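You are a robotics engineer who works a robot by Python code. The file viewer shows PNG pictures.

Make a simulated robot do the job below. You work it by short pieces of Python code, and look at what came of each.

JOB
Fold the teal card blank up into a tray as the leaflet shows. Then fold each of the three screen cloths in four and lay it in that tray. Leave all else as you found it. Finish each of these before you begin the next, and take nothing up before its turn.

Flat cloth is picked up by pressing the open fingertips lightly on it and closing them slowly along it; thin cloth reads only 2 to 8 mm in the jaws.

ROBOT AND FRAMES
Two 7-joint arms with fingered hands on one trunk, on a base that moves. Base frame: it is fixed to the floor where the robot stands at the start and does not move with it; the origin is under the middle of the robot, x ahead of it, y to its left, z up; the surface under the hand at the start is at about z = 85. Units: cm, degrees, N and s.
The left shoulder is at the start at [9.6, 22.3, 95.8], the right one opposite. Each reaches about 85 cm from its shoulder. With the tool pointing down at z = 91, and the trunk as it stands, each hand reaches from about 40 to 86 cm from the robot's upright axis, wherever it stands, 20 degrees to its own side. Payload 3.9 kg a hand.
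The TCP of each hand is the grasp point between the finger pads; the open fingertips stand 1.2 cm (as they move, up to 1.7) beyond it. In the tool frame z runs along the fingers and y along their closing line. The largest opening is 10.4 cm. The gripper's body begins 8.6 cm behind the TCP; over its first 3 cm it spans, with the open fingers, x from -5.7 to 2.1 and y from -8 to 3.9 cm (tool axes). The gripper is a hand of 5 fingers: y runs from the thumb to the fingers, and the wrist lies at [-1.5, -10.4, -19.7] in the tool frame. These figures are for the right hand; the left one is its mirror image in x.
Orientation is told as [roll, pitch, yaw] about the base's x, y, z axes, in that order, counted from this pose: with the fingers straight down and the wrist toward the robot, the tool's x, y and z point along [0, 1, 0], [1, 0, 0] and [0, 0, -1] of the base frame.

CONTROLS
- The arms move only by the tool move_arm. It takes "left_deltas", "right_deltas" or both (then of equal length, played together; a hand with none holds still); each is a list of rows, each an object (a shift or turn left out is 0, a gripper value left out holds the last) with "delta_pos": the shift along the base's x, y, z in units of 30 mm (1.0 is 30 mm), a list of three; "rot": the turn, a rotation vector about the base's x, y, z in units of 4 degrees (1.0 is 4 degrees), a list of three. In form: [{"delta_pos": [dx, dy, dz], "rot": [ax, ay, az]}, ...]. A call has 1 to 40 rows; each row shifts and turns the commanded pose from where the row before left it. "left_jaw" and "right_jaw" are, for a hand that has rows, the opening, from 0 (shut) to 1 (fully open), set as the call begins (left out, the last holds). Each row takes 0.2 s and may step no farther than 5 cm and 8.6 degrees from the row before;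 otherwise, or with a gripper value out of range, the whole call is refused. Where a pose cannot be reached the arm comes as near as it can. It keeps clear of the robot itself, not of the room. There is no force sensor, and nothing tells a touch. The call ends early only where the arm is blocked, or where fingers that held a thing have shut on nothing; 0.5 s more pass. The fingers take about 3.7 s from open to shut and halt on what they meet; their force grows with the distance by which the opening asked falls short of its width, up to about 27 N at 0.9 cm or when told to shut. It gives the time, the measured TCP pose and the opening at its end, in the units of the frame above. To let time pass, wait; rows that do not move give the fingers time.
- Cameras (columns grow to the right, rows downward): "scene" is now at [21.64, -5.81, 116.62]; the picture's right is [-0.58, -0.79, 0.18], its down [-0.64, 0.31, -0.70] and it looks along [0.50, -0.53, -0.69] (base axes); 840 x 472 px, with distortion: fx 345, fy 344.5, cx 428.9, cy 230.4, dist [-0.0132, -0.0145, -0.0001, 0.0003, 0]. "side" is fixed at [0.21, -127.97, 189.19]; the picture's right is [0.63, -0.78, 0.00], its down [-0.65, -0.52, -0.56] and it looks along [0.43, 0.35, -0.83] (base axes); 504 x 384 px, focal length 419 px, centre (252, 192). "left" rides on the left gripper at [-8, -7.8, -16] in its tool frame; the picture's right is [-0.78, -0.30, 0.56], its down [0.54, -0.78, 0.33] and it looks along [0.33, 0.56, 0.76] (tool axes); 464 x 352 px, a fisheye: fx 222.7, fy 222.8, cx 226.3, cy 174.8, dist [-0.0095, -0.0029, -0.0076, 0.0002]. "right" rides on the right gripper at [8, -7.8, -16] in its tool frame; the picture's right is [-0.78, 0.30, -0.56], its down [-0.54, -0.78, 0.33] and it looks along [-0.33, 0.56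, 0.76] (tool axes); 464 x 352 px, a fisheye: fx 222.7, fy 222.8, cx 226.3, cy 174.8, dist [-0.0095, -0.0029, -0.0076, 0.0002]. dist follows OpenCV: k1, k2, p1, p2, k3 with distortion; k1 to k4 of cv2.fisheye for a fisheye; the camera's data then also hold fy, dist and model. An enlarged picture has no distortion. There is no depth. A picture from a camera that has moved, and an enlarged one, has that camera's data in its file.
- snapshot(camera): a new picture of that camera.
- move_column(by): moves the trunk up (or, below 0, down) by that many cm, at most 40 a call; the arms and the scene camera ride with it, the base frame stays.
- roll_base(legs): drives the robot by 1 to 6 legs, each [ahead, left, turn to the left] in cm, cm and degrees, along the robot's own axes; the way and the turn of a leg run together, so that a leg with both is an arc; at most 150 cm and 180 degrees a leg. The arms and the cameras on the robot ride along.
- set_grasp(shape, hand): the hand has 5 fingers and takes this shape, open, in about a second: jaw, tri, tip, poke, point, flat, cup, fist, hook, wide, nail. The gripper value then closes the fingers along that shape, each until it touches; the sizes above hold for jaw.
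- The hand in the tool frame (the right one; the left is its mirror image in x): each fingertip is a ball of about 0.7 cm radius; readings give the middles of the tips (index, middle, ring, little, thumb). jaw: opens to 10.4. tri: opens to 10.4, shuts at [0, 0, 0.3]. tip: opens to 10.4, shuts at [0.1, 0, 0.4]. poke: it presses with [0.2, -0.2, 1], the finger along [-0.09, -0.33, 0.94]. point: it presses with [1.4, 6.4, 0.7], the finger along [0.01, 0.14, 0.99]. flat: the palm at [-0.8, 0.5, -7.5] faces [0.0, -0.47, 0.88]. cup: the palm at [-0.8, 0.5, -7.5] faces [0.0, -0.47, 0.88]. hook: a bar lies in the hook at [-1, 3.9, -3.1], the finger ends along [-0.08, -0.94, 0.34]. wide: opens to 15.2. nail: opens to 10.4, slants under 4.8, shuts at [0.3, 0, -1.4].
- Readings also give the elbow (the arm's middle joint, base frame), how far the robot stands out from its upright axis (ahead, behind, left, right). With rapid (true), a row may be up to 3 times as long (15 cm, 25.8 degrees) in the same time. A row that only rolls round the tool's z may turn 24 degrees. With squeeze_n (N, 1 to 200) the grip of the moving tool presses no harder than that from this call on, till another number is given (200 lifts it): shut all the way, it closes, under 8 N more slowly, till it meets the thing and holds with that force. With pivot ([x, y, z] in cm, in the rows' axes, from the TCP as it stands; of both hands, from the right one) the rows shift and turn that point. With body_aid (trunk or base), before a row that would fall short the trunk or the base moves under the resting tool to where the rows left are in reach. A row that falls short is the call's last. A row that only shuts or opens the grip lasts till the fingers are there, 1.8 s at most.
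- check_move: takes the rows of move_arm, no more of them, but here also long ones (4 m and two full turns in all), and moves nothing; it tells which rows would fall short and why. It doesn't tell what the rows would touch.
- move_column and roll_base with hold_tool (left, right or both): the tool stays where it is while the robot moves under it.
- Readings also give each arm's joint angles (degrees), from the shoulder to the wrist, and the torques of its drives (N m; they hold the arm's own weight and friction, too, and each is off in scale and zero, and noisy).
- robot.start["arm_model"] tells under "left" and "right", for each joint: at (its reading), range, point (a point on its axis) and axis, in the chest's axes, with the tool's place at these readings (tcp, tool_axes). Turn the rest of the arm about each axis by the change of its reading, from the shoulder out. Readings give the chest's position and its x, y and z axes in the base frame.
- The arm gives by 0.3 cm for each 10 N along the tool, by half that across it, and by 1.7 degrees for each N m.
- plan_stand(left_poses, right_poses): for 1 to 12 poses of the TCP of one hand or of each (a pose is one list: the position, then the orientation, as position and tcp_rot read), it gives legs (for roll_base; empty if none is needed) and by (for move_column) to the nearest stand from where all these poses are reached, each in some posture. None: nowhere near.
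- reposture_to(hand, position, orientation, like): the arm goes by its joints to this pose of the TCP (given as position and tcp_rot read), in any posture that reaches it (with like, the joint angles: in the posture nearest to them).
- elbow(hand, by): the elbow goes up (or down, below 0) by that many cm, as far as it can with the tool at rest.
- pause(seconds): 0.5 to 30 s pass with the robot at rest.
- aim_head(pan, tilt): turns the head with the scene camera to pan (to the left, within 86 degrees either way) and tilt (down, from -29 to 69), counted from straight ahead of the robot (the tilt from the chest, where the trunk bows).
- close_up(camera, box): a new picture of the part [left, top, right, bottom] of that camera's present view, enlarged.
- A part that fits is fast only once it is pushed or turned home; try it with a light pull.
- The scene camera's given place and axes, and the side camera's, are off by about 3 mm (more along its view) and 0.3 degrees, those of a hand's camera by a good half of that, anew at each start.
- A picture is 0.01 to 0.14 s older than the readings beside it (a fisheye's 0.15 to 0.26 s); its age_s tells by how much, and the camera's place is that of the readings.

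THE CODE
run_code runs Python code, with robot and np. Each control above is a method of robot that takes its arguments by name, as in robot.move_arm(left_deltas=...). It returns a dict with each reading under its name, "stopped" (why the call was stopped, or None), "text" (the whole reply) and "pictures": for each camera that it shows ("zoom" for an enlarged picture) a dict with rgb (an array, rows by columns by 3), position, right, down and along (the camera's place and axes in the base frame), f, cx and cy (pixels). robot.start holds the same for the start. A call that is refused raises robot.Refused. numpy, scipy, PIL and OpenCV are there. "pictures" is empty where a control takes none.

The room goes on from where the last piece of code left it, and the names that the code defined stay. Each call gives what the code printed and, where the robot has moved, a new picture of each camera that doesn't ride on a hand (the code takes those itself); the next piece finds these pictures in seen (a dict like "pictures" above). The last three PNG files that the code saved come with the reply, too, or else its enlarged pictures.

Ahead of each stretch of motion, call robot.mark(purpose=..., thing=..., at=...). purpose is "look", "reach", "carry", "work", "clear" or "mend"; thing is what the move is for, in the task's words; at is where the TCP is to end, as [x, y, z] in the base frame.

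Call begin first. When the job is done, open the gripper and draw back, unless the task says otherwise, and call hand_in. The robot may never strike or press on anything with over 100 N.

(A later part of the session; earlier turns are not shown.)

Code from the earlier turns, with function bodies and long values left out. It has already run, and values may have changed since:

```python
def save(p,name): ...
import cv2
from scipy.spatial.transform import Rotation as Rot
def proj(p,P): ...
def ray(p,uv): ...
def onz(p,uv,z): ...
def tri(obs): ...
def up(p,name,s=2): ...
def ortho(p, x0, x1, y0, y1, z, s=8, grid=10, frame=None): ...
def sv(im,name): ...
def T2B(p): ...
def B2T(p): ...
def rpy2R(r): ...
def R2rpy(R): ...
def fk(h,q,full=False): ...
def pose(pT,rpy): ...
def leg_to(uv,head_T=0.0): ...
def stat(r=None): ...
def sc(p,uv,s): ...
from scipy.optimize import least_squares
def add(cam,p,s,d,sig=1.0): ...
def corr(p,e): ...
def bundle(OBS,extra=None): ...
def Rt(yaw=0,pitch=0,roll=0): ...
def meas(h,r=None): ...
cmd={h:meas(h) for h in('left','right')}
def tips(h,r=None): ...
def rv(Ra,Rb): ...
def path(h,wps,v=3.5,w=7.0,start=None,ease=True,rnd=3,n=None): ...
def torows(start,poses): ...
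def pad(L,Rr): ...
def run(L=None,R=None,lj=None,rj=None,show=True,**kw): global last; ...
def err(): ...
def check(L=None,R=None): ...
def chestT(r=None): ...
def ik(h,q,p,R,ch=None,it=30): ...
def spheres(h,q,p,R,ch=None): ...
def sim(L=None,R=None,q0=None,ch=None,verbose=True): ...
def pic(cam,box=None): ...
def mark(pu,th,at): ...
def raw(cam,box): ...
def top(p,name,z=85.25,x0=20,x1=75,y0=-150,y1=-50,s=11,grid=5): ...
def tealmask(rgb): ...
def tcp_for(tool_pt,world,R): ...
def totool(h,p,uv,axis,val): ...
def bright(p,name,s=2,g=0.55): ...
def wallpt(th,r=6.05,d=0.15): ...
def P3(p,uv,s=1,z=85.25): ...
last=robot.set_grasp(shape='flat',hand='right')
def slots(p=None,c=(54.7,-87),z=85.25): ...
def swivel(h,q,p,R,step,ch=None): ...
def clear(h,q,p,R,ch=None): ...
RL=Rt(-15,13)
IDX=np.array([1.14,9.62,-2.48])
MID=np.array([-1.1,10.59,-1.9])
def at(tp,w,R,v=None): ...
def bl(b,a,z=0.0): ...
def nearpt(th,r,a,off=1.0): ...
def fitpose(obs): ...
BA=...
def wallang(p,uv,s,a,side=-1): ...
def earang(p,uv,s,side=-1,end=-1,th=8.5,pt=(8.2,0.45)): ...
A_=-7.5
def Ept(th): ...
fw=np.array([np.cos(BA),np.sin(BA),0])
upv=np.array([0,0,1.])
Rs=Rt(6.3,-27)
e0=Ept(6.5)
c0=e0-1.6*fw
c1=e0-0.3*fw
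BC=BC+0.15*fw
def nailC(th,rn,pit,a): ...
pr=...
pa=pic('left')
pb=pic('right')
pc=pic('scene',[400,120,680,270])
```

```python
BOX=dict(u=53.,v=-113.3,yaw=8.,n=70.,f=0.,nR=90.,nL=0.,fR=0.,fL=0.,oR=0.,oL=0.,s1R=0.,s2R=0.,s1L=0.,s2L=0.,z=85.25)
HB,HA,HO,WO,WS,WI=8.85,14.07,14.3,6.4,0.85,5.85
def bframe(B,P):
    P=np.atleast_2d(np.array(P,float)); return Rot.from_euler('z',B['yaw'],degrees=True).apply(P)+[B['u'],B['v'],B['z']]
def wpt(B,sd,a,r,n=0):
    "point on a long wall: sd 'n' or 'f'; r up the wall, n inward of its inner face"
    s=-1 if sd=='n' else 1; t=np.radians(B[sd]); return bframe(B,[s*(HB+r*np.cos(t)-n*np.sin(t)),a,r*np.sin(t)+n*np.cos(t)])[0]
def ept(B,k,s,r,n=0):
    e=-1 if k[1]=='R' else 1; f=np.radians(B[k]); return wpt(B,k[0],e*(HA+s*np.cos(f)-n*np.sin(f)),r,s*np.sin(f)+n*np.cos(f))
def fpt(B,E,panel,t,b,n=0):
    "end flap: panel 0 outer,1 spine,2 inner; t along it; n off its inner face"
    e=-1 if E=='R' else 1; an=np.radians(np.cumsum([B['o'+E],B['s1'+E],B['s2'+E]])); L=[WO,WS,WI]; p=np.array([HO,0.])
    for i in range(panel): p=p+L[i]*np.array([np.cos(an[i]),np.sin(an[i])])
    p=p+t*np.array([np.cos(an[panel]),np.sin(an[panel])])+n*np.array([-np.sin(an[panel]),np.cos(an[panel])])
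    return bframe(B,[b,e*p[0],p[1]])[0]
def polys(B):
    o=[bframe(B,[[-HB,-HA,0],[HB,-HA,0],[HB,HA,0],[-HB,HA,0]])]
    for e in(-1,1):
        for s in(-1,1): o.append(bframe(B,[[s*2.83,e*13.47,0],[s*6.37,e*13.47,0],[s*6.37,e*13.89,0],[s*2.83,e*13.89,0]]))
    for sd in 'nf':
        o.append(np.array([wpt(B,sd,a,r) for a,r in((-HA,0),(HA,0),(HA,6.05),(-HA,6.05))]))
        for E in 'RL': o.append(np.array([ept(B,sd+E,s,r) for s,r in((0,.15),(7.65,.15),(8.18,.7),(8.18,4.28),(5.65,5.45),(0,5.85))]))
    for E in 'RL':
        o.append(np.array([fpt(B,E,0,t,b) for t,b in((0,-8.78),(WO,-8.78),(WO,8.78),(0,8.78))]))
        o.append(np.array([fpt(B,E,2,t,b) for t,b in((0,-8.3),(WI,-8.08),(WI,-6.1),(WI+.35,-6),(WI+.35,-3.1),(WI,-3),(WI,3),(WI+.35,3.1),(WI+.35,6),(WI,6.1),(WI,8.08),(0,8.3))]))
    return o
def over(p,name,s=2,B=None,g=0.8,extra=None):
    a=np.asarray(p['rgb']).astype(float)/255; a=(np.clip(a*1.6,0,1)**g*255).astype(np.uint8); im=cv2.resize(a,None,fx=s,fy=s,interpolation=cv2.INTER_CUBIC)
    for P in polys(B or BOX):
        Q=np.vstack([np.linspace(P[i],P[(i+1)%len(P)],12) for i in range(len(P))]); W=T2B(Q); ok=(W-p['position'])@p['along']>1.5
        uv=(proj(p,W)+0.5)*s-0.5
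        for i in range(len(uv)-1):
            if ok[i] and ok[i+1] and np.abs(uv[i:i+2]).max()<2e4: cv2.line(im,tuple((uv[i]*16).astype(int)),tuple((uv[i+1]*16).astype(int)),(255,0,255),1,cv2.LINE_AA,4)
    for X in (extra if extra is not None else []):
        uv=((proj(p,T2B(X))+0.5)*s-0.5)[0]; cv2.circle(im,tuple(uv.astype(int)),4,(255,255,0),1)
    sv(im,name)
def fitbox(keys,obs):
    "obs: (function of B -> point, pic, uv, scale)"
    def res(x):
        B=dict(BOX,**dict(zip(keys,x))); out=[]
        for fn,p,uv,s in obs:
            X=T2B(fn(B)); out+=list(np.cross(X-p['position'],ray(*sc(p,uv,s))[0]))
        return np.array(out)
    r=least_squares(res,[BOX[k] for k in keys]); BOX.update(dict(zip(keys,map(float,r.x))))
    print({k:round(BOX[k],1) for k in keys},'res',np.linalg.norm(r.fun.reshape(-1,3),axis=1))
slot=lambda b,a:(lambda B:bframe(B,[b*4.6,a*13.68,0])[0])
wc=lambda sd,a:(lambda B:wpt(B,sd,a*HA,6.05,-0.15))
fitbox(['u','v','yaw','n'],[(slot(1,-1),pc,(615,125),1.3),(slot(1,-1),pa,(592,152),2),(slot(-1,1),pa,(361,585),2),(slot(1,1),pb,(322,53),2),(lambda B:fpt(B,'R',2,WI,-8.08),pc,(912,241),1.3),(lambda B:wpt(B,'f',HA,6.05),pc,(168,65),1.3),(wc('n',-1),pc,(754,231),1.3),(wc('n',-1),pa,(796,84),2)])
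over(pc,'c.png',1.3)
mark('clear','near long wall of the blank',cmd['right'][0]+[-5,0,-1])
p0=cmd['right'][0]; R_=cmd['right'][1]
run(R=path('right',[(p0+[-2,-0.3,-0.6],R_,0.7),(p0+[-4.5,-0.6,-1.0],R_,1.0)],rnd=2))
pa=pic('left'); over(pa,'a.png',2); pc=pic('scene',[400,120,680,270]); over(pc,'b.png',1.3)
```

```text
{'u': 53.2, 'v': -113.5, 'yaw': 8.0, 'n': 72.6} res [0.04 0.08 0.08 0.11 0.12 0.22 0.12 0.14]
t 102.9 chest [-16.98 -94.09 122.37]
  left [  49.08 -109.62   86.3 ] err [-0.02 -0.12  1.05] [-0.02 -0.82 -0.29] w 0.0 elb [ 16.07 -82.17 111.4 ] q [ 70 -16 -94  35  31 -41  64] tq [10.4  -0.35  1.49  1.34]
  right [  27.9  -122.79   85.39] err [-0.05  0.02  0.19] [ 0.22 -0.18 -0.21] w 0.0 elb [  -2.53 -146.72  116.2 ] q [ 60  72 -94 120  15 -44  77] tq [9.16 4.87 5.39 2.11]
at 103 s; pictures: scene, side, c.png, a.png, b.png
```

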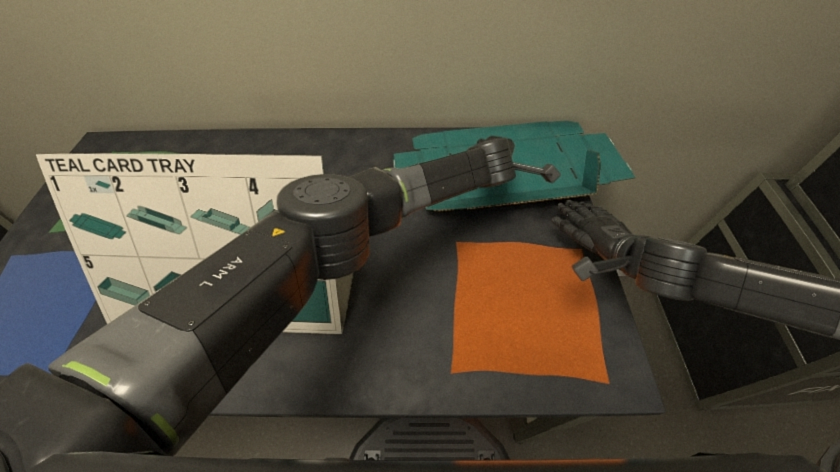

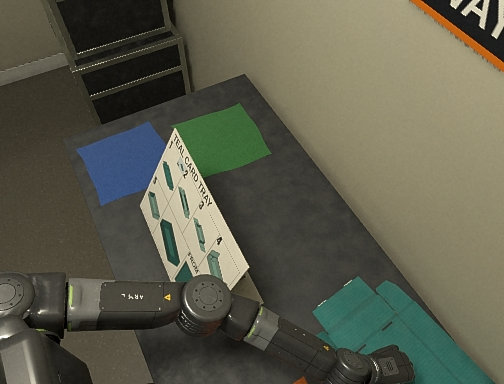

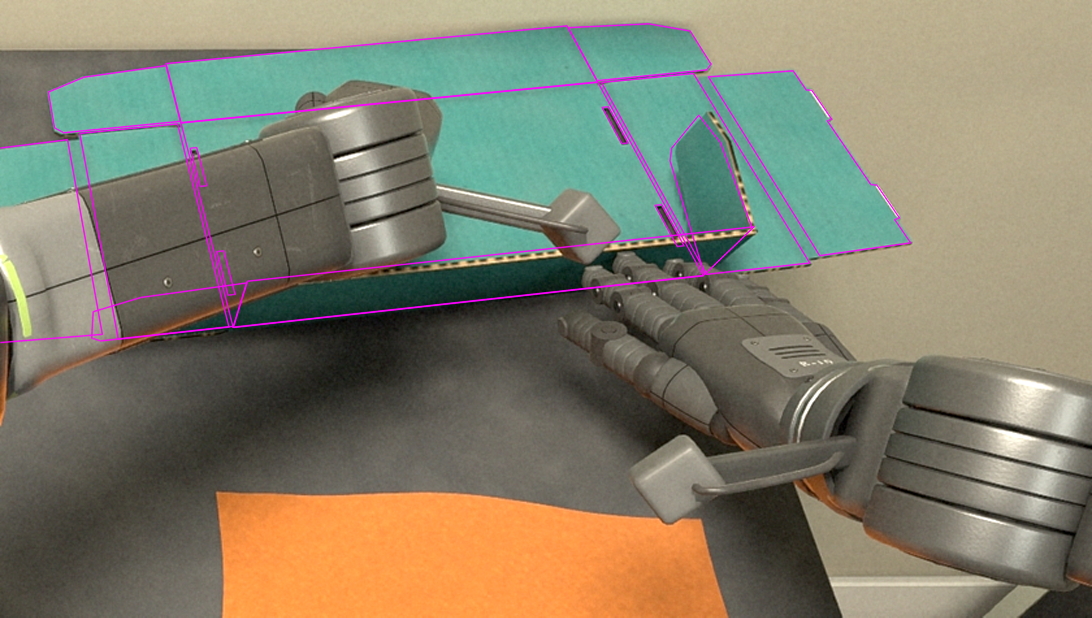

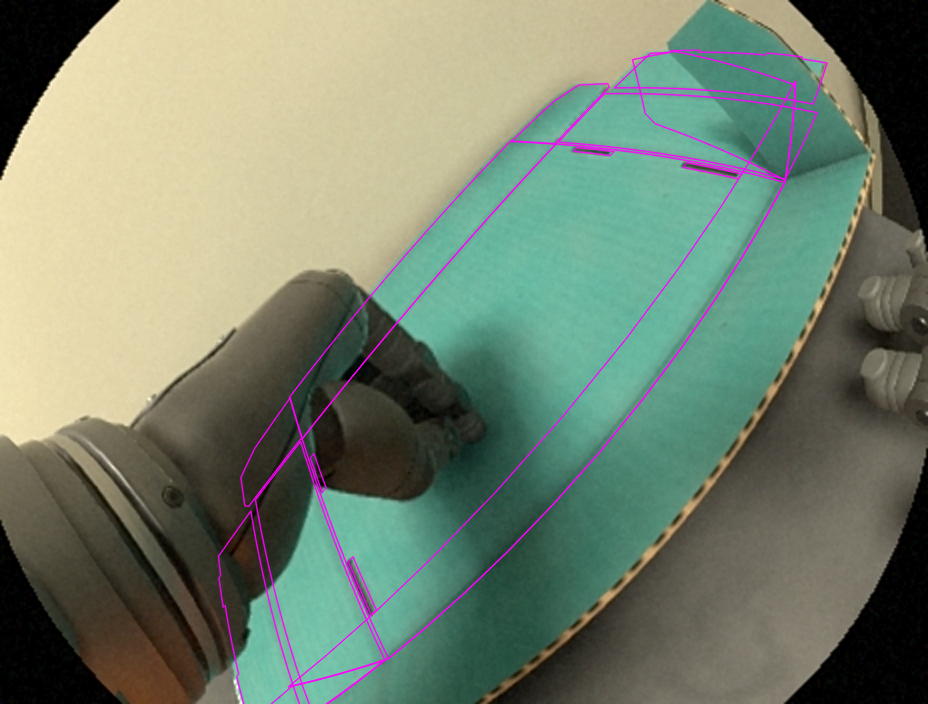

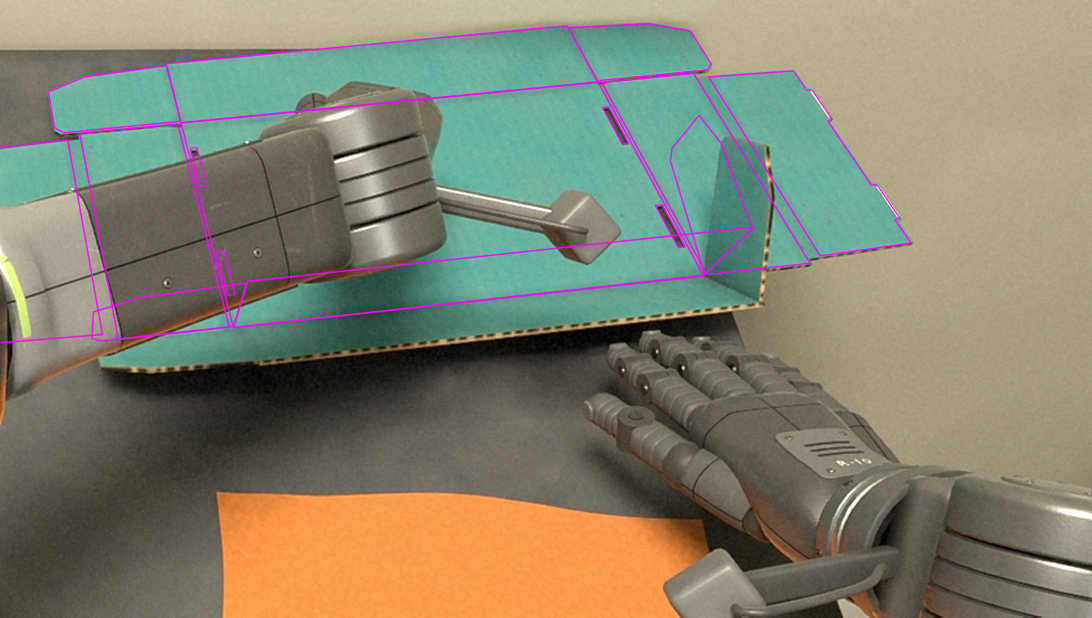

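```python
fitbox(['n','nR'],[(wc('n',-1),pc,(762,306),1.3),(wc('n',-1),pa,(872,155),2),(lambda B:ept(B,'nR',8.18,4.28,-0.15),pc,(767,146),1.3)])
from matplotlib.path import Path as MPath
def panels(B):
    P=polys(B); nm=['base',None,None,None,None,'n','nR','nL','f','fR','fL','oR','iR','oL','iL']
    return [(n,p) for n,p in zip(nm,P) if n]
def dpoly(X,P):
    o=P[0]; e1=(P[1]-o)/np.linalg.norm(P[1]-o); nrm=np.cross(P[1]-o,P[-1]-o); 
    if np.linalg.norm(nrm)<1e-6: nrm=np.cross(P[1]-o,P[-2]-o)
    nrm/=np.linalg.norm(nrm); e2=np.cross(nrm,e1); E=np.stack([e1,e2],1); Q=(P-o)@E; x=(X-o)@E; h=(X-o)@nrm
    ins=MPath(np.vstack([Q,Q[:1]])).contains_points(x); A=Q;Bq=np.roll(Q,-1,0); d=Bq-A
    t=np.clip(((x[:,None]-A)*d).sum(2)/(d*d).sum(1),0,1); de=np.linalg.norm(x[:,None]-A-t[...,None]*d,axis=2).min(1)
    return np.hypot(h,np.where(ins,0,de))
def chain(pts,rs,nm,n=4):
    out=[]
    for i in range(len(pts)-1):
        for t in np.linspace(0,1,n,endpoint=False): out.append((np.array(pts[i])*(1-t)+np.array(pts[i+1])*t,rs[i]*(1-t)+rs[i+1]*t,nm+str(i)))
    return out+[(np.array(pts[-1],float),rs[-1],nm+'e')]
FLAT=chain([(1.14,9.62,-2.48),(0.4,2.1,-6.5)],[.62,1.0],'idx',8)+chain([(-1.1,10.59,-1.9),(-1.2,2.3,-6.3)],[.62,1.0],'mid',8)+chain([(-3.27,9.71,-2.44),(-2.9,2.1,-6.5)],[.62,1.0],'ring',8)+chain([(-5.47,7.69,-3.86),(-4.5,1.4,-7.2),(-4,-4,-11.5)],[.62,1.0,1.7],'lit',6)+chain([(4.07,5.64,-4.68),(3.9,3,-6),(2.8,0,-7.5),(1.3,-4,-10.3)],[.8,1.1,1.2,2.0],'th')
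def handclear(model,h,p,R,B=None,only=None):
    m=np.array([1 if h=='right' else -1,1,1]); X=np.array([c*m for c,r,n in model])@R.T+p; r=np.array([r for c,r,n in model]); out={}
    for n,P in panels(B or BOX):
        if only and n not in only: continue
        d=dpoly(X,P)-r; i=d.argmin()
        if d[i]<2.5: out[n]=(round(float(d[i]),2),model[i][2])
    return out
def inbox(B,tp,baz,yaw,pitch,roll=0,v=None): return at(tp,bframe(B,baz)[0],Rt(B['yaw']+yaw,pitch,roll),v)
for b in(-8.0,-8.4,-8.8):
  for a in(-7.2,-7.8):
    print(b,a,handclear(FLAT,'right',*inbox(BOX,MID,[b,a,0.85],18,-10)))
B1=dict(BOX,u=41.6,v=-117.,yaw=-4.)
```

```text
{'n': 32.6, 'nR': 87.7} res [0.08 0.26 0.03]
Traceback (most recent call last):
  File "code56", line 3, in <module>
    from matplotlib.path import Path as MPath
ModuleNotFoundError: No module named 'matplotlib'
at 103 s; pictures: none, as the robot has not moved
```

```python
def panels(B):
    P=polys(B); nm=['base',None,None,None,None,'n','nR','nL','f','fR','fL','oR','iR','oL','iL']
    return [(n,p) for n,p in zip(nm,P) if n]
def dpoly(X,P):
    o=P[0]; e1=(P[1]-o)/np.linalg.norm(P[1]-o); nrm=np.cross(P[1]-o,P[-1]-o); nrm/=np.linalg.norm(nrm)
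    e2=np.cross(nrm,e1); E=np.stack([e1,e2],1); Q=(P-o)@E; x=(X-o)@E; h=(X-o)@nrm
    c=Q.astype(np.float32).reshape(-1,1,2)
    de=np.array([max(0,-cv2.pointPolygonTest(c,(float(a),float(b)),True)) for a,b in x])
    return np.hypot(h,de)
def chain(pts,rs,nm,n=4):
    out=[]
    for i in range(len(pts)-1):
        for t in np.linspace(0,1,n,endpoint=False): out.append((np.array(pts[i])*(1-t)+np.array(pts[i+1])*t,rs[i]*(1-t)+rs[i+1]*t,nm+'%.1f'%(i+t)))
    return out+[(np.array(pts[-1],float),rs[-1],nm+'e')]
FLAT=chain([(1.14,9.62,-2.48),(0.4,2.1,-6.5)],[.62,1.0],'idx',8)+chain([(-1.1,10.59,-1.9),(-1.2,2.3,-6.3)],[.62,1.0],'mid',8)+chain([(-3.27,9.71,-2.44),(-2.9,2.1,-6.5)],[.62,1.0],'ring',8)+chain([(-5.47,7.69,-3.86),(-4.5,1.4,-7.2),(-4,-4,-11.5)],[.62,1.0,1.7],'lit',6)+chain([(4.07,5.64,-4.68),(3.9,3,-6),(2.8,0,-7.5),(1.3,-4,-10.3)],[.8,1.1,1.2,2.0],'th')
def handclear(model,h,p,R,B=None,only=None):
    m=np.array([1 if h=='right' else -1,1,1]); X=np.array([c*m for c,r,n in model])@R.T+p; r=np.array([r for c,r,n in model]); out={}
    for n,P in panels(B or BOX):
        if only and n not in only: continue
        d=dpoly(X,P)-r; i=d.argmin()
        if d[i]<2.5: out[n]=(round(float(d[i]),2),model[i][2])
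    return out
def inbox(B,tp,baz,yaw,pitch,roll=0,v=None): return at(tp,bframe(B,baz)[0],Rt(B['yaw']+yaw,pitch,roll),v)
for b in(-7.6,-8.0,-8.4,-8.8):
  for a in(-7.2,-7.8):
    print(b,a,handclear(FLAT,'right',*inbox(BOX,MID,[b,a,0.85],18,-14)))
B1=dict(BOX,u=41.6,v=-117.,yaw=-4.)
print(last['left_fingertips'])
# left closed hand: measure the thumb from the hand camera
pl_=pic('left',[130,120,270,270]); bright(pl_,'a.png',2,0.6)
```

```text
-7.6 -7.2 {'base': (0.23, 'mid0.0'), 'n': (0.66, 'idx0.0'), 'nR': (0.93, 'lit0.7')}
-7.6 -7.8 {'base': (0.23, 'mid0.0'), 'n': (0.66, 'idx0.0'), 'nR': (0.37, 'lit0.5')}
-8.0 -7.2 {'base': (0.23, 'mid0.0'), 'n': (0.44, 'idx0.0'), 'nR': (0.96, 'lit0.5')}
-8.0 -7.8 {'base': (0.23, 'mid0.0'), 'n': (0.44, 'idx0.0'), 'nR': (0.36, 'lit0.5')}
-8.4 -7.2 {'base': (0.23, 'mid0.0'), 'n': (0.23, 'idx0.0'), 'nR': (0.96, 'lit0.5')}
-8.4 -7.8 {'base': (0.23, 'mid0.0'), 'n': (0.23, 'idx0.0'), 'nR': (0.36, 'lit0.5')}
-8.8 -7.2 {'base': (0.23, 'mid0.0'), 'n': (0.01, 'idx0.0'), 'nR': (1.0, 'lit0.5')}
-8.8 -7.8 {'base': (0.23, 'mid0.0'), 'n': (0.01, 'idx0.0'), 'nR': (0.43, 'lit0.5')}
[[-0.64, -0.12, 0.37], [1.26, 0.55, 0.29], [2.71, 0.28, 0.02], [4.34, 0.62, -1.22], [0.43, 0.23, -0.07]]
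at 103 s; pictures: a.png
```

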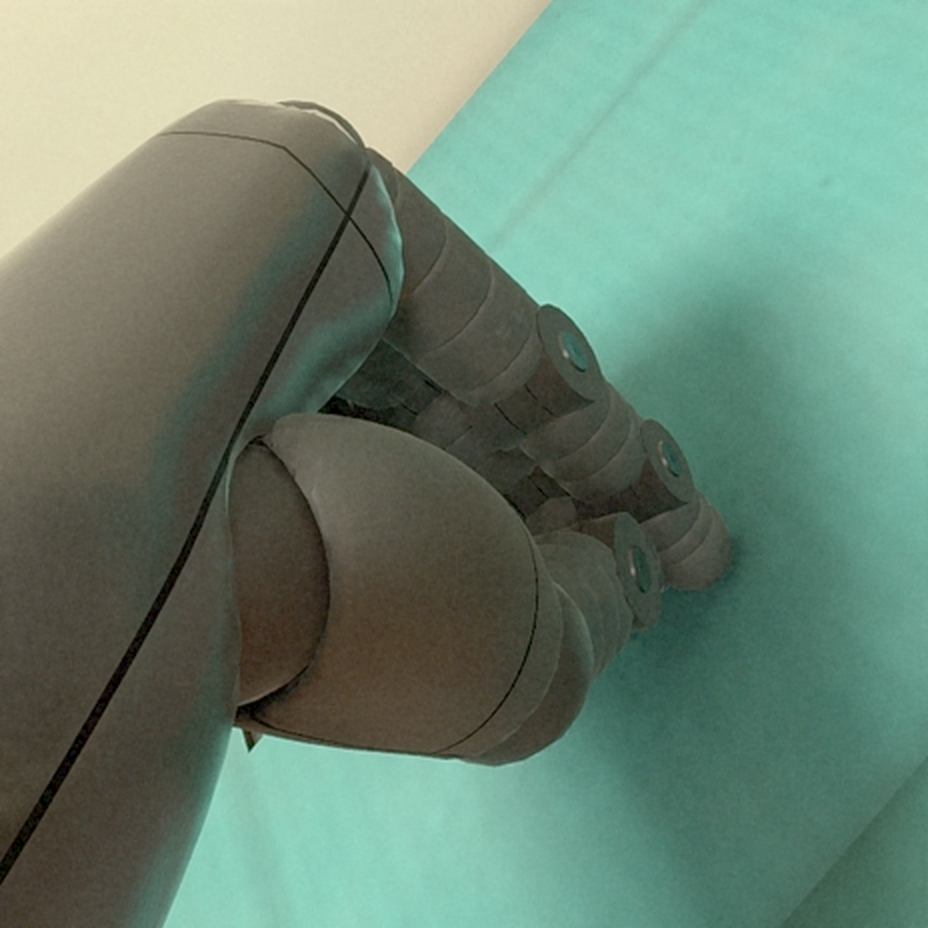

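```python
LI=np.array([-0.64,-0.12,0.37])
def lerpB(A,B,t): return {k:A[k]*(1-t)+B[k]*t for k in A}
r1=[inbox(BOX,MID,[-15.5,-7.3,5.2],12,-2,v=1.5),inbox(BOX,MID,[-11.5,-7.3,3.9],18,-14,v=1.5),inbox(BOX,MID,[-8.5,-7.5,0.75],18,-14,v=1.0)]
l1=[at(LI,[49.1,-109.8,86.05],RL,0.4),at(LI,bframe(BOX,[-8.5,5,0.8])[0],Rt(-17,11),0.8)]
pr=path('right',r1,rnd=2); plf=path('left',l1,rnd=2)
print([handclear(FLAT,'right',*x) for x in pr])
q=sim(plf,pr)
ts=np.linspace(0,1,7)[1:]
r2=[inbox(lerpB(BOX,B1,t),MID,[-8.85,-8.2,0.7],18+6*t,-14,v=1.0) for t in ts]
l2=[at(LI,bframe(lerpB(BOX,B1,t),[-9.0,5,0.8])[0],Rt(-17-16*t,11),1.0) for t in ts]
pr2=path('right',r2,start=pr[-1],n=16,rnd=2); pl2=path('left',l2,start=plf[-1],n=16,rnd=2)
q=sim(pl2,pr2,q0=q); print(handclear(FLAT,'right',*pr2[-1],B=B1)); print(pl2[-1][0],pr2[-1][0])
```

```text
[{'n': (1.47, 'mid0.0')}, {'n': (1.41, 'mid0.0')}, {'n': (1.59, 'mid0.0')}, {'n': (1.4, 'mid0.0')}, {'n': (0.82, 'mid0.0')}, {'n': (0.97, 'mid0.0'), 'nR': (2.29, 'lit0.0')}, {'n': (0.99, 'idx0.0'), 'nR': (1.56, 'lit0.0')}, {'n': (0.87, 'idx0.0'), 'nR': (1.36, 'lit0.0')}, {'base': (2.14, 'mid0.0'), 'n': (0.65, 'idx0.0'), 'nR': (1.13, 'lit0.2')}, {'base': (1.26, 'mid0.0'), 'n': (0.42, 'idx0.0'), 'nR': (0.94, 'lit0.3')}, {'base': (0.47, 'mid0.0'), 'n': (0.2, 'idx0.0'), 'nR': (0.8, 'lit0.5')}, {'base': (0.13, 'mid0.0'), 'n': (0.09, 'idx0.0'), 'nR': (0.66, 'lit0.5')}]
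12 rows {'left -ikerr': (-0.0, 11, ''), 'left elbowbend': (30.5, 0, ''), 'left limit': (5.7, 0, 2), 'left leaflet': (2.3, 11, 'fore'), 'left wall': (18.1, 2, 'palm'), 'left table': (7.1, 0, 'palm'), 'right -ikerr': (-0.0, 11, ''), 'right elbowbend': (86.5, 11, ''), 'right limit': (25.3, 0, 4), 'right leaflet': (34.1, 0, 'cam'), 'right wall': (27.0, 11, 'palm'), 'right table': (7.5, 0, 'palm'), 'arms': (2.0, 11, ('cam', 'cam'))}
   left end q [ 70  -8 -95  54  29 -50  69] elbow [ 17.06 -77.92 111.11]
   right end q [  80   57 -100   87   82  -48    6] elbow [   6.1  -142.52  118.42]
16 rows {'left -ikerr': (-0.0, 15, ''), 'left elbowbend': (55.5, 0, ''), 'left limit': (15.7, 0, 2), 'left leaflet': (1.6, 7, 'fore'), 'left wall': (22.9, 0, 'palm'), 'left table': (8.1, 0, 'palm'), 'right -ikerr': (-0.0, 15, ''), 'right elbowbend': (87.6, 0, ''), 'right limit': (26.8, 15, 4), 'right leaflet': (37.6, 0, 'cam'), 'right wall': (27.5, 0, 'palm'), 'right table': (8.1, 1, 'palm'), 'arms': (2.2, 0, ('cam', 'cam'))}
   left end q [ 70   1 -98  82  25 -54  71] elbow [ 17.41 -72.82 110.36]
   right end q [  78   78 -103  117   63  -47   29] elbow [  -4.73 -147.82  120.  ]
{'base': (0.08, 'mid0.0'), 'n': (-0.24, 'idx0.0'), 'nR': (-0.39, 'lit0.5')}
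[  33.36 -110.87   86.44] [  21.74 -127.2    86.67]
at 103 s; pictures: none, as the robot has not moved
```

```python
def plan(al,yl0,yl1,yr,pit,ar,br,verbose=True):
    r1=[inbox(BOX,MID,[-15.5,-6.3,5.2],(12+yr)/2,-2,v=1.5),inbox(BOX,MID,[-11.2,ar+0.9,3.9],yr,pit,v=1.5),inbox(BOX,MID,[br+0.35,ar+0.7,0.75],yr,pit,v=1.0)]
    l1=[at(LI,[49.1,-110.0,86.05],RL,0.4),at(LI,bframe(BOX,[-8.5,al,0.8])[0],Rt(yl0,9),0.8)]
    pr=path('right',r1,rnd=2); plf=path('left',l1,rnd=2)
    r2=[inbox(lerpB(BOX,B1,t),MID,[br,ar,0.7],yr,pit,v=1.0) for t in ts]
    l2=[at(LI,bframe(lerpB(BOX,B1,t),[-9.0,al,0.8])[0],Rt(yl0+(yl1-yl0)*t,9),1.0) for t in ts]
    pr2=path('right',r2,start=pr[-1],n=16,rnd=2); pl2=path('left',l2,start=plf[-1],n=16,rnd=2)
    plf,pr,n=pad(plf,pr)
    print(handclear(FLAT,'right',*pr[-1]),handclear(FLAT,'right',*pr2[-1],B=B1)); sim(plf+pl2,pr+pr2); return plf+pl2,pr+pr2
for a in((3,-15,-25,30,-14,-6.9,-8.3),(3,-12,-20,34,-12,-6.6,-8.0)): plf,pr=plan(*a)
```

```text
{'base': (0.13, 'mid0.0'), 'n': (0.19, 'idx0.0'), 'nR': (0.98, 'lit0.8')} {'base': (0.08, 'mid0.0'), 'n': (-0.04, 'idx0.0'), 'nR': (0.31, 'lit0.7')}
29 rows {'left -ikerr': (-0.0, 28, ''), 'left elbowbend': (30.4, 0, ''), 'left limit': (5.6, 0, 2), 'left leaflet': (3.3, 21, 'fore'), 'left wall': (18.1, 2, 'palm'), 'left table': (7.1, 0, 'palm'), 'right -ikerr': (-0.0, 28, ''), 'right elbowbend': (79.3, 12, ''), 'right limit': (25.6, 0, 4), 'right leaflet': (34.3, 0, 'cam'), 'right wall': (25.4, 12, 'palm'), 'right table': (7.5, 0, 'palm'), 'arms': (1.9, 12, ('cam', 'cam'))}
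   left end q [ 69  -5 -98  76  25 -61  75] elbow [ 16.97 -76.44 110.18]
   right end q [  81   76 -107  114   68  -46   20] elbow [  -3.66 -147.54  120.29]
{'base': (0.13, 'mid0.0'), 'n': (0.26, 'idx0.0'), 'nR': (0.64, 'lit0.8')} {'base': (0.08, 'mid0.0'), 'n': (0.03, 'idx0.0'), 'nR': (0.13, 'lit0.8')}
30 rows {'left -ikerr': (-0.0, 29, ''), 'left elbowbend': (30.4, 0, ''), 'left limit': (5.6, 0, 2), 'left leaflet': (3.6, 23, 'fore'), 'left wall': (18.1, 2, 'palm'), 'left table': (7.1, 0, 'palm'), 'right -ikerr': (-0.0, 29, ''), 'right elbowbend': (76.6, 13, ''), 'right limit': (25.6, 0, 4), 'right leaflet': (34.3, 0, 'cam'), 'right wall': (24.9, 13, 'palm'), 'right table': (7.4, 0, 'palm'), 'arms': (2.3, 29, ('cam', 'cam'))}
   left end q [ 69  -7 -98  75  24 -66  80] elbow [ 16.77 -77.36 110.08]
   right end q [  81   77 -108  113   71  -42   12] elbow [  -3.89 -147.6   120.29]
at 103 s; pictures: none, as the robot has not moved
```

```python
plf,pr=plan(3,-15,-25,30,-14,-7.2,-8.4)
mark('carry','teal card blank',pr[-1][0])
run(plf,pr); print(tips('right')[:4],tips('left')[0]); print(clear('left',last['left_joint angles'],*meas('left')))
BOX.update(B1)
pa=pic('left'); over(pa,'a.png',2); pb=pic('right'); over(pb,'b.png',2); pc=pic('scene',[400,120,700,290]); over(pc,'c.png',1.3)
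```

```text
{'base': (0.13, 'mid0.0'), 'n': (0.14, 'idx0.0'), 'nR': (0.71, 'lit0.7')} {'base': (0.08, 'mid0.0'), 'n': (-0.09, 'idx0.0'), 'nR': (0.03, 'lit0.7')}
29 rows {'left -ikerr': (-0.0, 28, ''), 'left elbowbend': (30.4, 0, ''), 'left limit': (5.6, 0, 2), 'left leaflet': (3.3, 21, 'fore'), 'left wall': (18.1, 2, 'palm'), 'left table': (7.1, 0, 'palm'), 'right -ikerr': (-0.0, 28, ''), 'right elbowbend': (79.2, 12, ''), 'right limit': (25.6, 0, 4), 'right leaflet': (34.3, 0, 'cam'), 'right wall': (25.4, 12, 'palm'), 'right table': (7.5, 0, 'palm'), 'arms': (2.1, 12, ('cam', 'cam'))}
   left end q [ 69  -5 -98  76  25 -61  75] elbow [ 16.97 -76.44 110.18]
   right end q [  81   77 -107  114   69  -45   19] elbow [  -3.92 -147.62  120.33]
t 110.0 chest [-16.76 -94.13 122.25]
  left [  33.1  -112.69   86.55] err [-0.06  0.13  0.12] [ 0.22  0.23 -0.02] w 0.0 elb [ 16.41 -75.83 108.3 ] q [ 65  -4 -92  78  22 -64  71] tq [19.01 -1.93  8.62  3.89]
  right [  22.74 -127.23   86.86] err [0.15 0.09 0.19] [ 0.22 -0.23  0.24] w 0.0 elb [  -3.98 -147.66  120.2 ] q [  81   77 -105  116   68  -46   19] tq [8.85 1.96 5.53 1.19]
[[  31.05 -121.88   86.9 ]
 [  32.81 -123.41   86.25]
 [  33.17 -125.74   86.93]
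 [  32.68 -128.43   88.78]] [  33.   -113.66   86.2 ]
(np.float64(3.0), 'fore', array([ 16.49, -75.94, 108.28]))
at 110 s; pictures: scene, side, a.png, b.png, c.png
```

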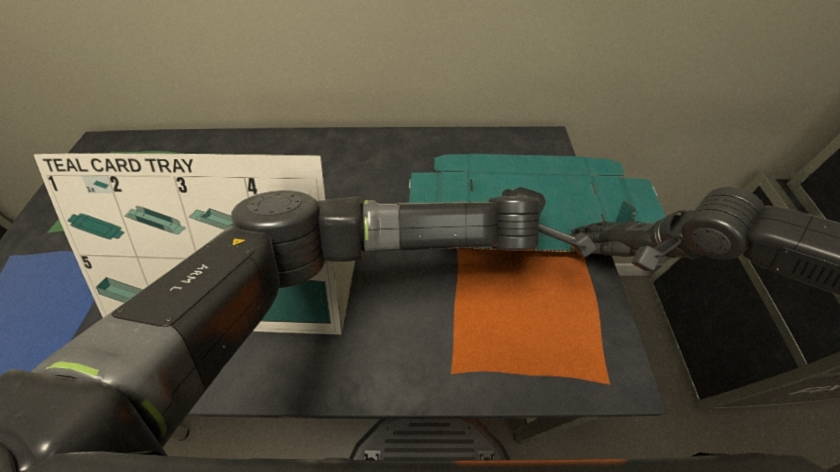

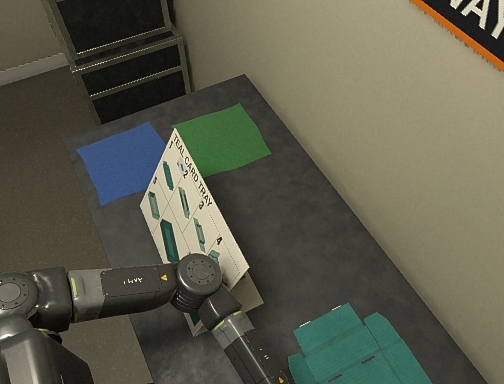

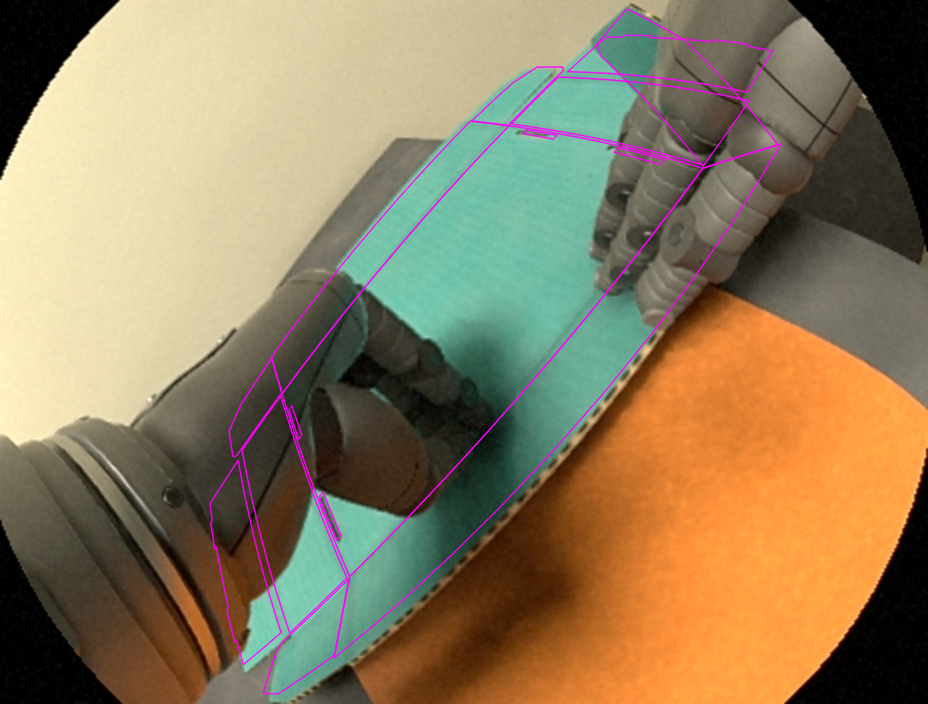

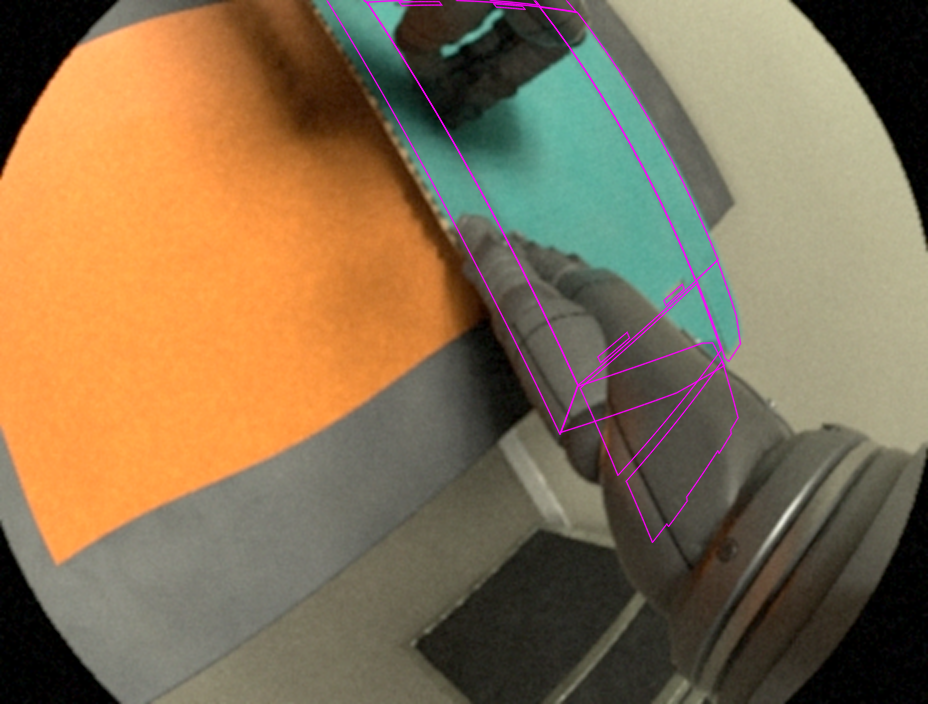

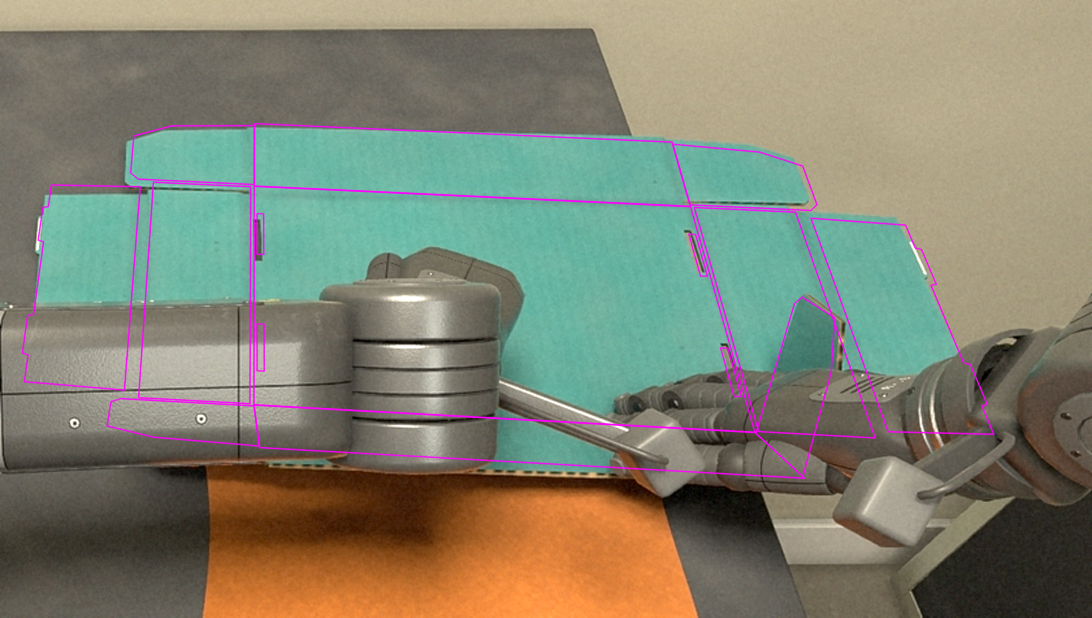

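```python
fitbox(['u','v','yaw','n'],[(slot(1,-1),pc,(695,252),1.3),(slot(1,1),pc,(257,239),1.3),(slot(1,-1),pa,(536,134),2),(slot(-1,1),pa,(331,521),2),(lambda B:wpt(B,'f',HA,6.05),pc,(250,126),1.3),(lambda B:wpt(B,'f',-HA,6.05),pc,(663,137),1.3),(wc('n',1),pc,(268,465),1.3),(wc('n',1),pa,(347,666),2)])
RL=Rt(-30,9)
hold=bframe(BOX,[1.6,2.6,0])[0]; print(hold)
plf=path('left',[at(LI,hold+[-4,0,1.3],Rt(-28,9),2),at(LI,hold+[0,0,1.0],RL,1.5),at(LI,hold+[0,0,-0.45],RL,0.35)],rnd=2)
sim(plf)
mark('work','teal card blank',plf[-1][0])
run(plf); print(tips('left')[[0,1,4]],clear('left',last['left_joint angles'],*meas('left')))
def wi(a,r,n,yaw,pit,v=None,tp=IDX,roll=0): return at(tp,wpt(BOX,'n',a,r,n),Rt(BOX['yaw']+yaw,pit,roll),v)
pr=path('right',[wi(-8,2.9,2.6,22,-8,1.2),wi(-14,3.0,2.2,12,-4,1.3),wi(-17.2,3.0,0.8,10,-4,1.0),wi(-17.1,3.0,-1.4,10,-4,0.6)],rnd=2)
Bf=dict(BOX,nR=-40); print([handclear(FLAT,'right',*x,B=Bf) for x in pr[::2]+pr[-1:]]); sim(R=pr)
mark('mend','near right ear of the blank',pr[-1][0])
run(R=pr); print(tips('right')[:3])
pa=pic('left'); over(pa,'a.png',2,B=Bf); pb=pic('right'); over(pb,'b.png',2,B=Bf); pc=pic('scene',[540,160,720,290]); over(pc,'c.png',1.3,B=Bf)
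```

```text
{'u': 41.5, 'v': -117.0, 'yaw': -2.4, 'n': 30.4} res [0.06 0.06 0.07 0.14 0.19 0.14 0.19 0.15]
[  43.2  -114.46   85.25]
12 rows {'left -ikerr': (-0.0, 11, ''), 'left elbowbend': (42.1, 11, ''), 'left limit': (8.3, 11, 2), 'left leaflet': (2.9, 0, 'fore'), 'left wall': (22.3, 11, 'palm'), 'left table': (6.9, 11, 'palm'), 'arms': (2.7, 0, ('cam', 'cam'))}
   left end q [ 68 -15 -90  42  38 -40  47] elbow [ 15.88 -81.78 110.17]
t 113.0 chest [-16.94 -94.06 122.25]
  left [  43.57 -114.05   86.33] err [-0.   -0.11  1.15] [-0.17 -0.48 -0.22] w 0.0 elb [ 16.18 -81.15 110.6 ] q [ 69 -14 -90  45  38 -41  48] tq [ 9.41 -0.82  0.69  2.42]
  right [  22.5  -127.22   86.89] err [-0.09  0.09  0.22] [ 0.22 -0.23  0.24] w 0.0 elb [  -4.07 -147.7   120.2 ] q [  81   78 -105  116   68  -46   19] tq [8.93 2.28 5.81 1.11]
[[  43.13 -114.61   86.07]
 [  44.44 -113.3    86.06]
 [  43.72 -113.78   86.35]] (np.float64(4.3), 'fore', array([ 16.06, -81.19, 110.61]))
[{'base': (0.71, 'mid0.0'), 'n': (0.52, 'idx0.0')}, {'base': (2.34, 'mid0.0'), 'n': (1.92, 'idx0.0')}, {'base': (2.22, 'mid0.0'), 'n': (1.71, 'idx0.0'), 'nR': (1.88, 'mid0.0'), 'oR': (2.22, 'mid0.0')}, {'n': (1.37, 'idx0.0'), 'nR': (1.37, 'idx0.0'), 'oR': (1.87, 'mid0.0')}, {'n': (1.38, 'th0.0'), 'nR': (1.55, 'th0.0'), 'oR': (1.32, 'mid0.0'), 'iR': (2.36, 'ring0.0')}, {'n': (1.27, 'th0.0'), 'nR': (1.37, 'idx0.0'), 'oR': (0.99, 'mid0.0'), 'iR': (2.1, 'ring0.0')}, {'n': (1.55, 'th0.0'), 'nR': (0.48, 'idx0.0'), 'oR': (1.3, 'mid0.0'), 'iR': (2.28, 'ring0.0')}, {'n': (1.7, 'th0.0'), 'nR': (0.26, 'idx0.0'), 'oR': (1.47, 'mid0.0'), 'iR': (2.39, 'ring0.0')}]
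14 rows {'right -ikerr': (-0.0, 13, ''), 'right elbowbend': (115.3, 13, ''), 'right limit': (25.4, 3, 4), 'right leaflet': (40.2, 0, 'cam'), 'right wall': (40.6, 0, 'palm'), 'right table': (8.5, 0, 'palm'), 'arms': (7.8, 0, ('cam', 'palm'))}
   right end q [  74   92 -111  115   48  -28   40] elbow [ -12.4  -148.93  121.37]
t 117.1 chest [-16.98 -94.15 122.25]
  left [  43.54 -114.17   86.35] err [-0.04 -0.23  1.17] [-0.05 -0.67 -0.39] w 0.26 elb [ 16.18 -81.15 110.6 ] q [ 69 -14 -90  44  38 -41  47] tq [ 9.91 -0.04  0.41  1.42]
  right [  19.15 -136.     83.88] err [ 0.04 -0.01  0.12] [ 0.03 -0.2   0.06] w 9.61 elb [ -12.35 -148.94  121.4 ] q [  72   92 -108  116   47  -28   41] tq [5.36 3.47 5.21 1.55]
[[  28.55 -133.55   85.72]
 [  29.86 -135.6    85.13]
 [  29.36 -137.9    85.65]]
at 117 s; pictures: scene, side, a.png, b.png, c.png
```

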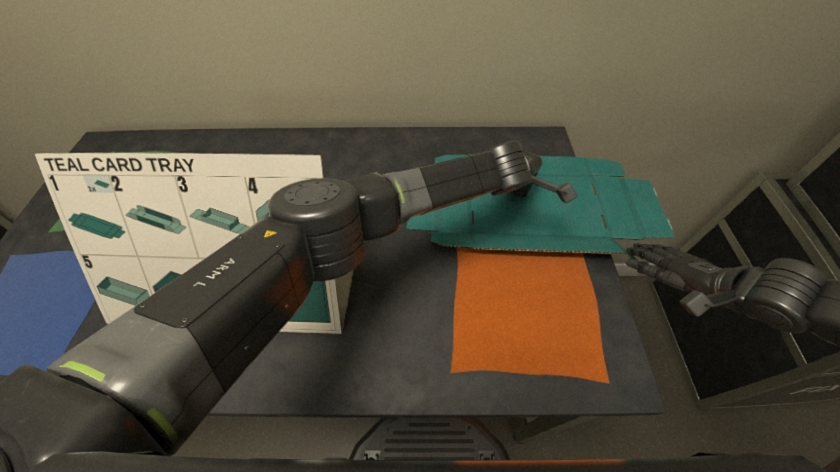

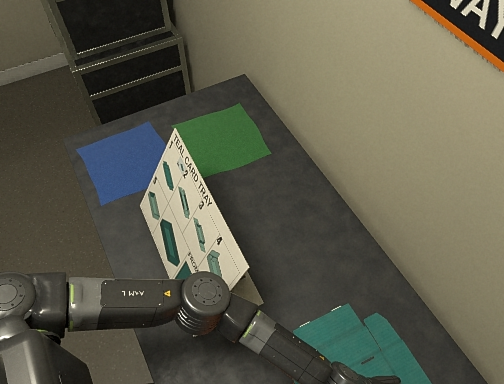

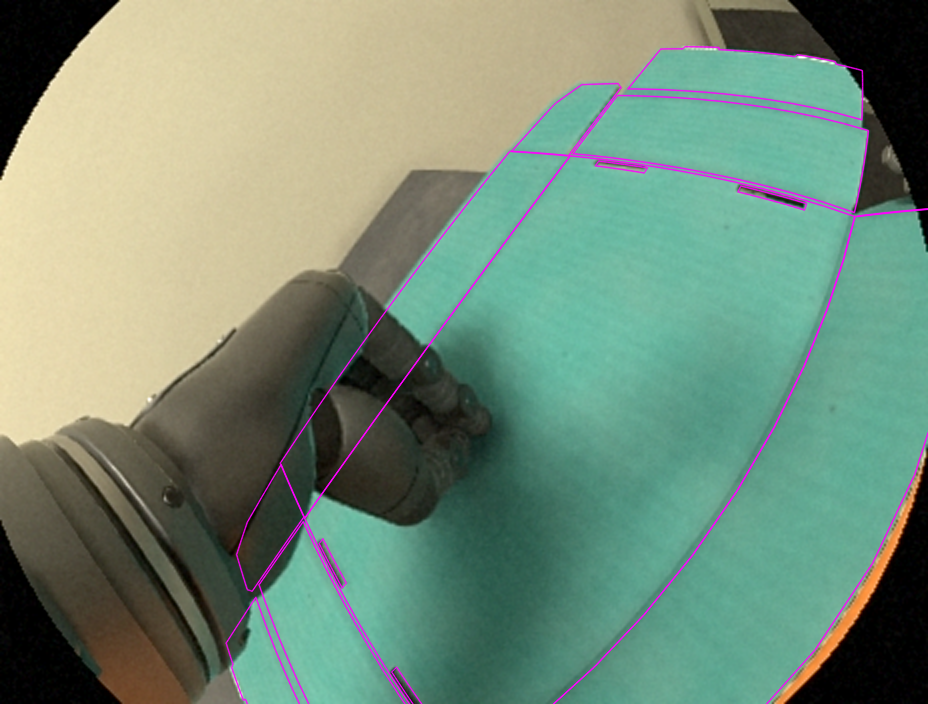

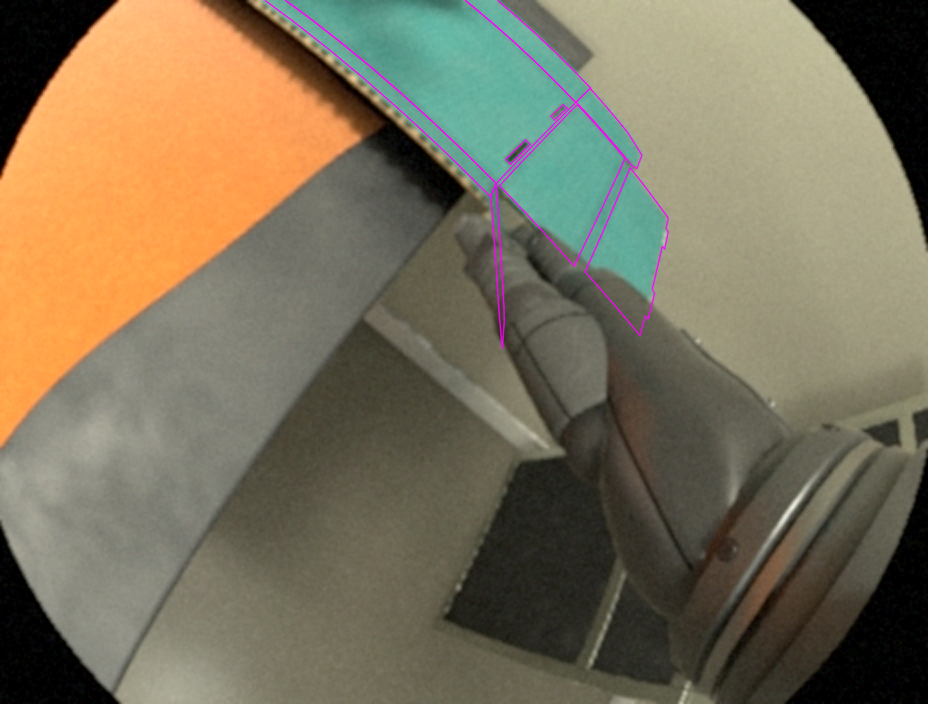

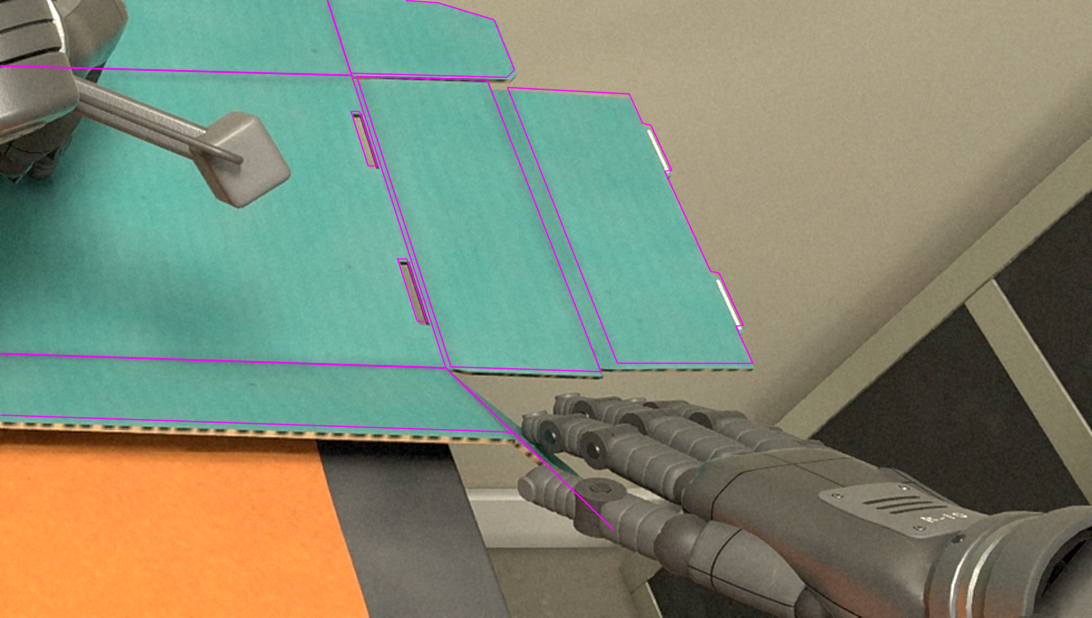

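```python
pr=path('right',[wi(-16.3,3.0,-2.3,10,-4,0.5)],rnd=1); pr=pr+[pr[-1]]*2
pr=pr+path('right',[wi(-17,3.6,-0.5,10,-2,1.0),wi(-16.5,8.5,1.0,8,4,2.0),wi(-11,9.5,-1.0,6,8,2.0)],start=pr[-1],rnd=2)
print(np.array([p+R@MID for p,R in pr]))
run(R=pr); print(tips('right')[:3])
pa=pic('left'); over(pa,'a.png',2); pb=pic('right'); over(pb,'b.png',2); pc=pic('scene',[540,160,720,290]); over(pc,'c.png',1.3,B=dict(BOX,nR=0))
```

```text
[[  29.72 -135.39   84.66]
 [  29.58 -135.12   84.4 ]
 [  29.44 -134.85   84.14]
 [  29.44 -134.85   84.14]
 [  29.44 -134.85   84.14]
 [  29.54 -135.03   84.62]
 [  29.69 -135.38   85.61]
 [  29.06 -135.42   86.9 ]
 [  27.66 -135.18   88.47]
 [  26.52 -134.55   89.49]
 [  25.86 -133.27   89.56]
 [  25.39 -131.73   89.24]
 [  24.92 -130.19   88.92]
 [  24.68 -129.42   88.76]]
t 120.3 chest [-17.01 -94.11 122.29]
  left [  43.51 -114.16   86.35] err [-0.06 -0.22  1.17] [-0.13 -0.62 -0.31] w 0.37 elb [ 16.22 -81.24 110.6 ] q [ 69 -14 -90  44  38 -41  47] tq [10.45 -0.51  0.75  1.18]
  right [  14.5  -128.9    85.55] err [0.09 0.06 0.15] [-0.19 -0.21 -0.07] w 9.61 elb [ -15.21 -148.85  121.4 ] q [  81   97 -130  135   -7  -38   89] tq [2.75 1.81 4.11 2.94]
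[[  23.57 -127.23   89.39]
 [  24.72 -129.29   88.99]
 [  23.97 -131.56   89.34]]
at 120 s; pictures: scene, side, a.png, b.png, c.png
```

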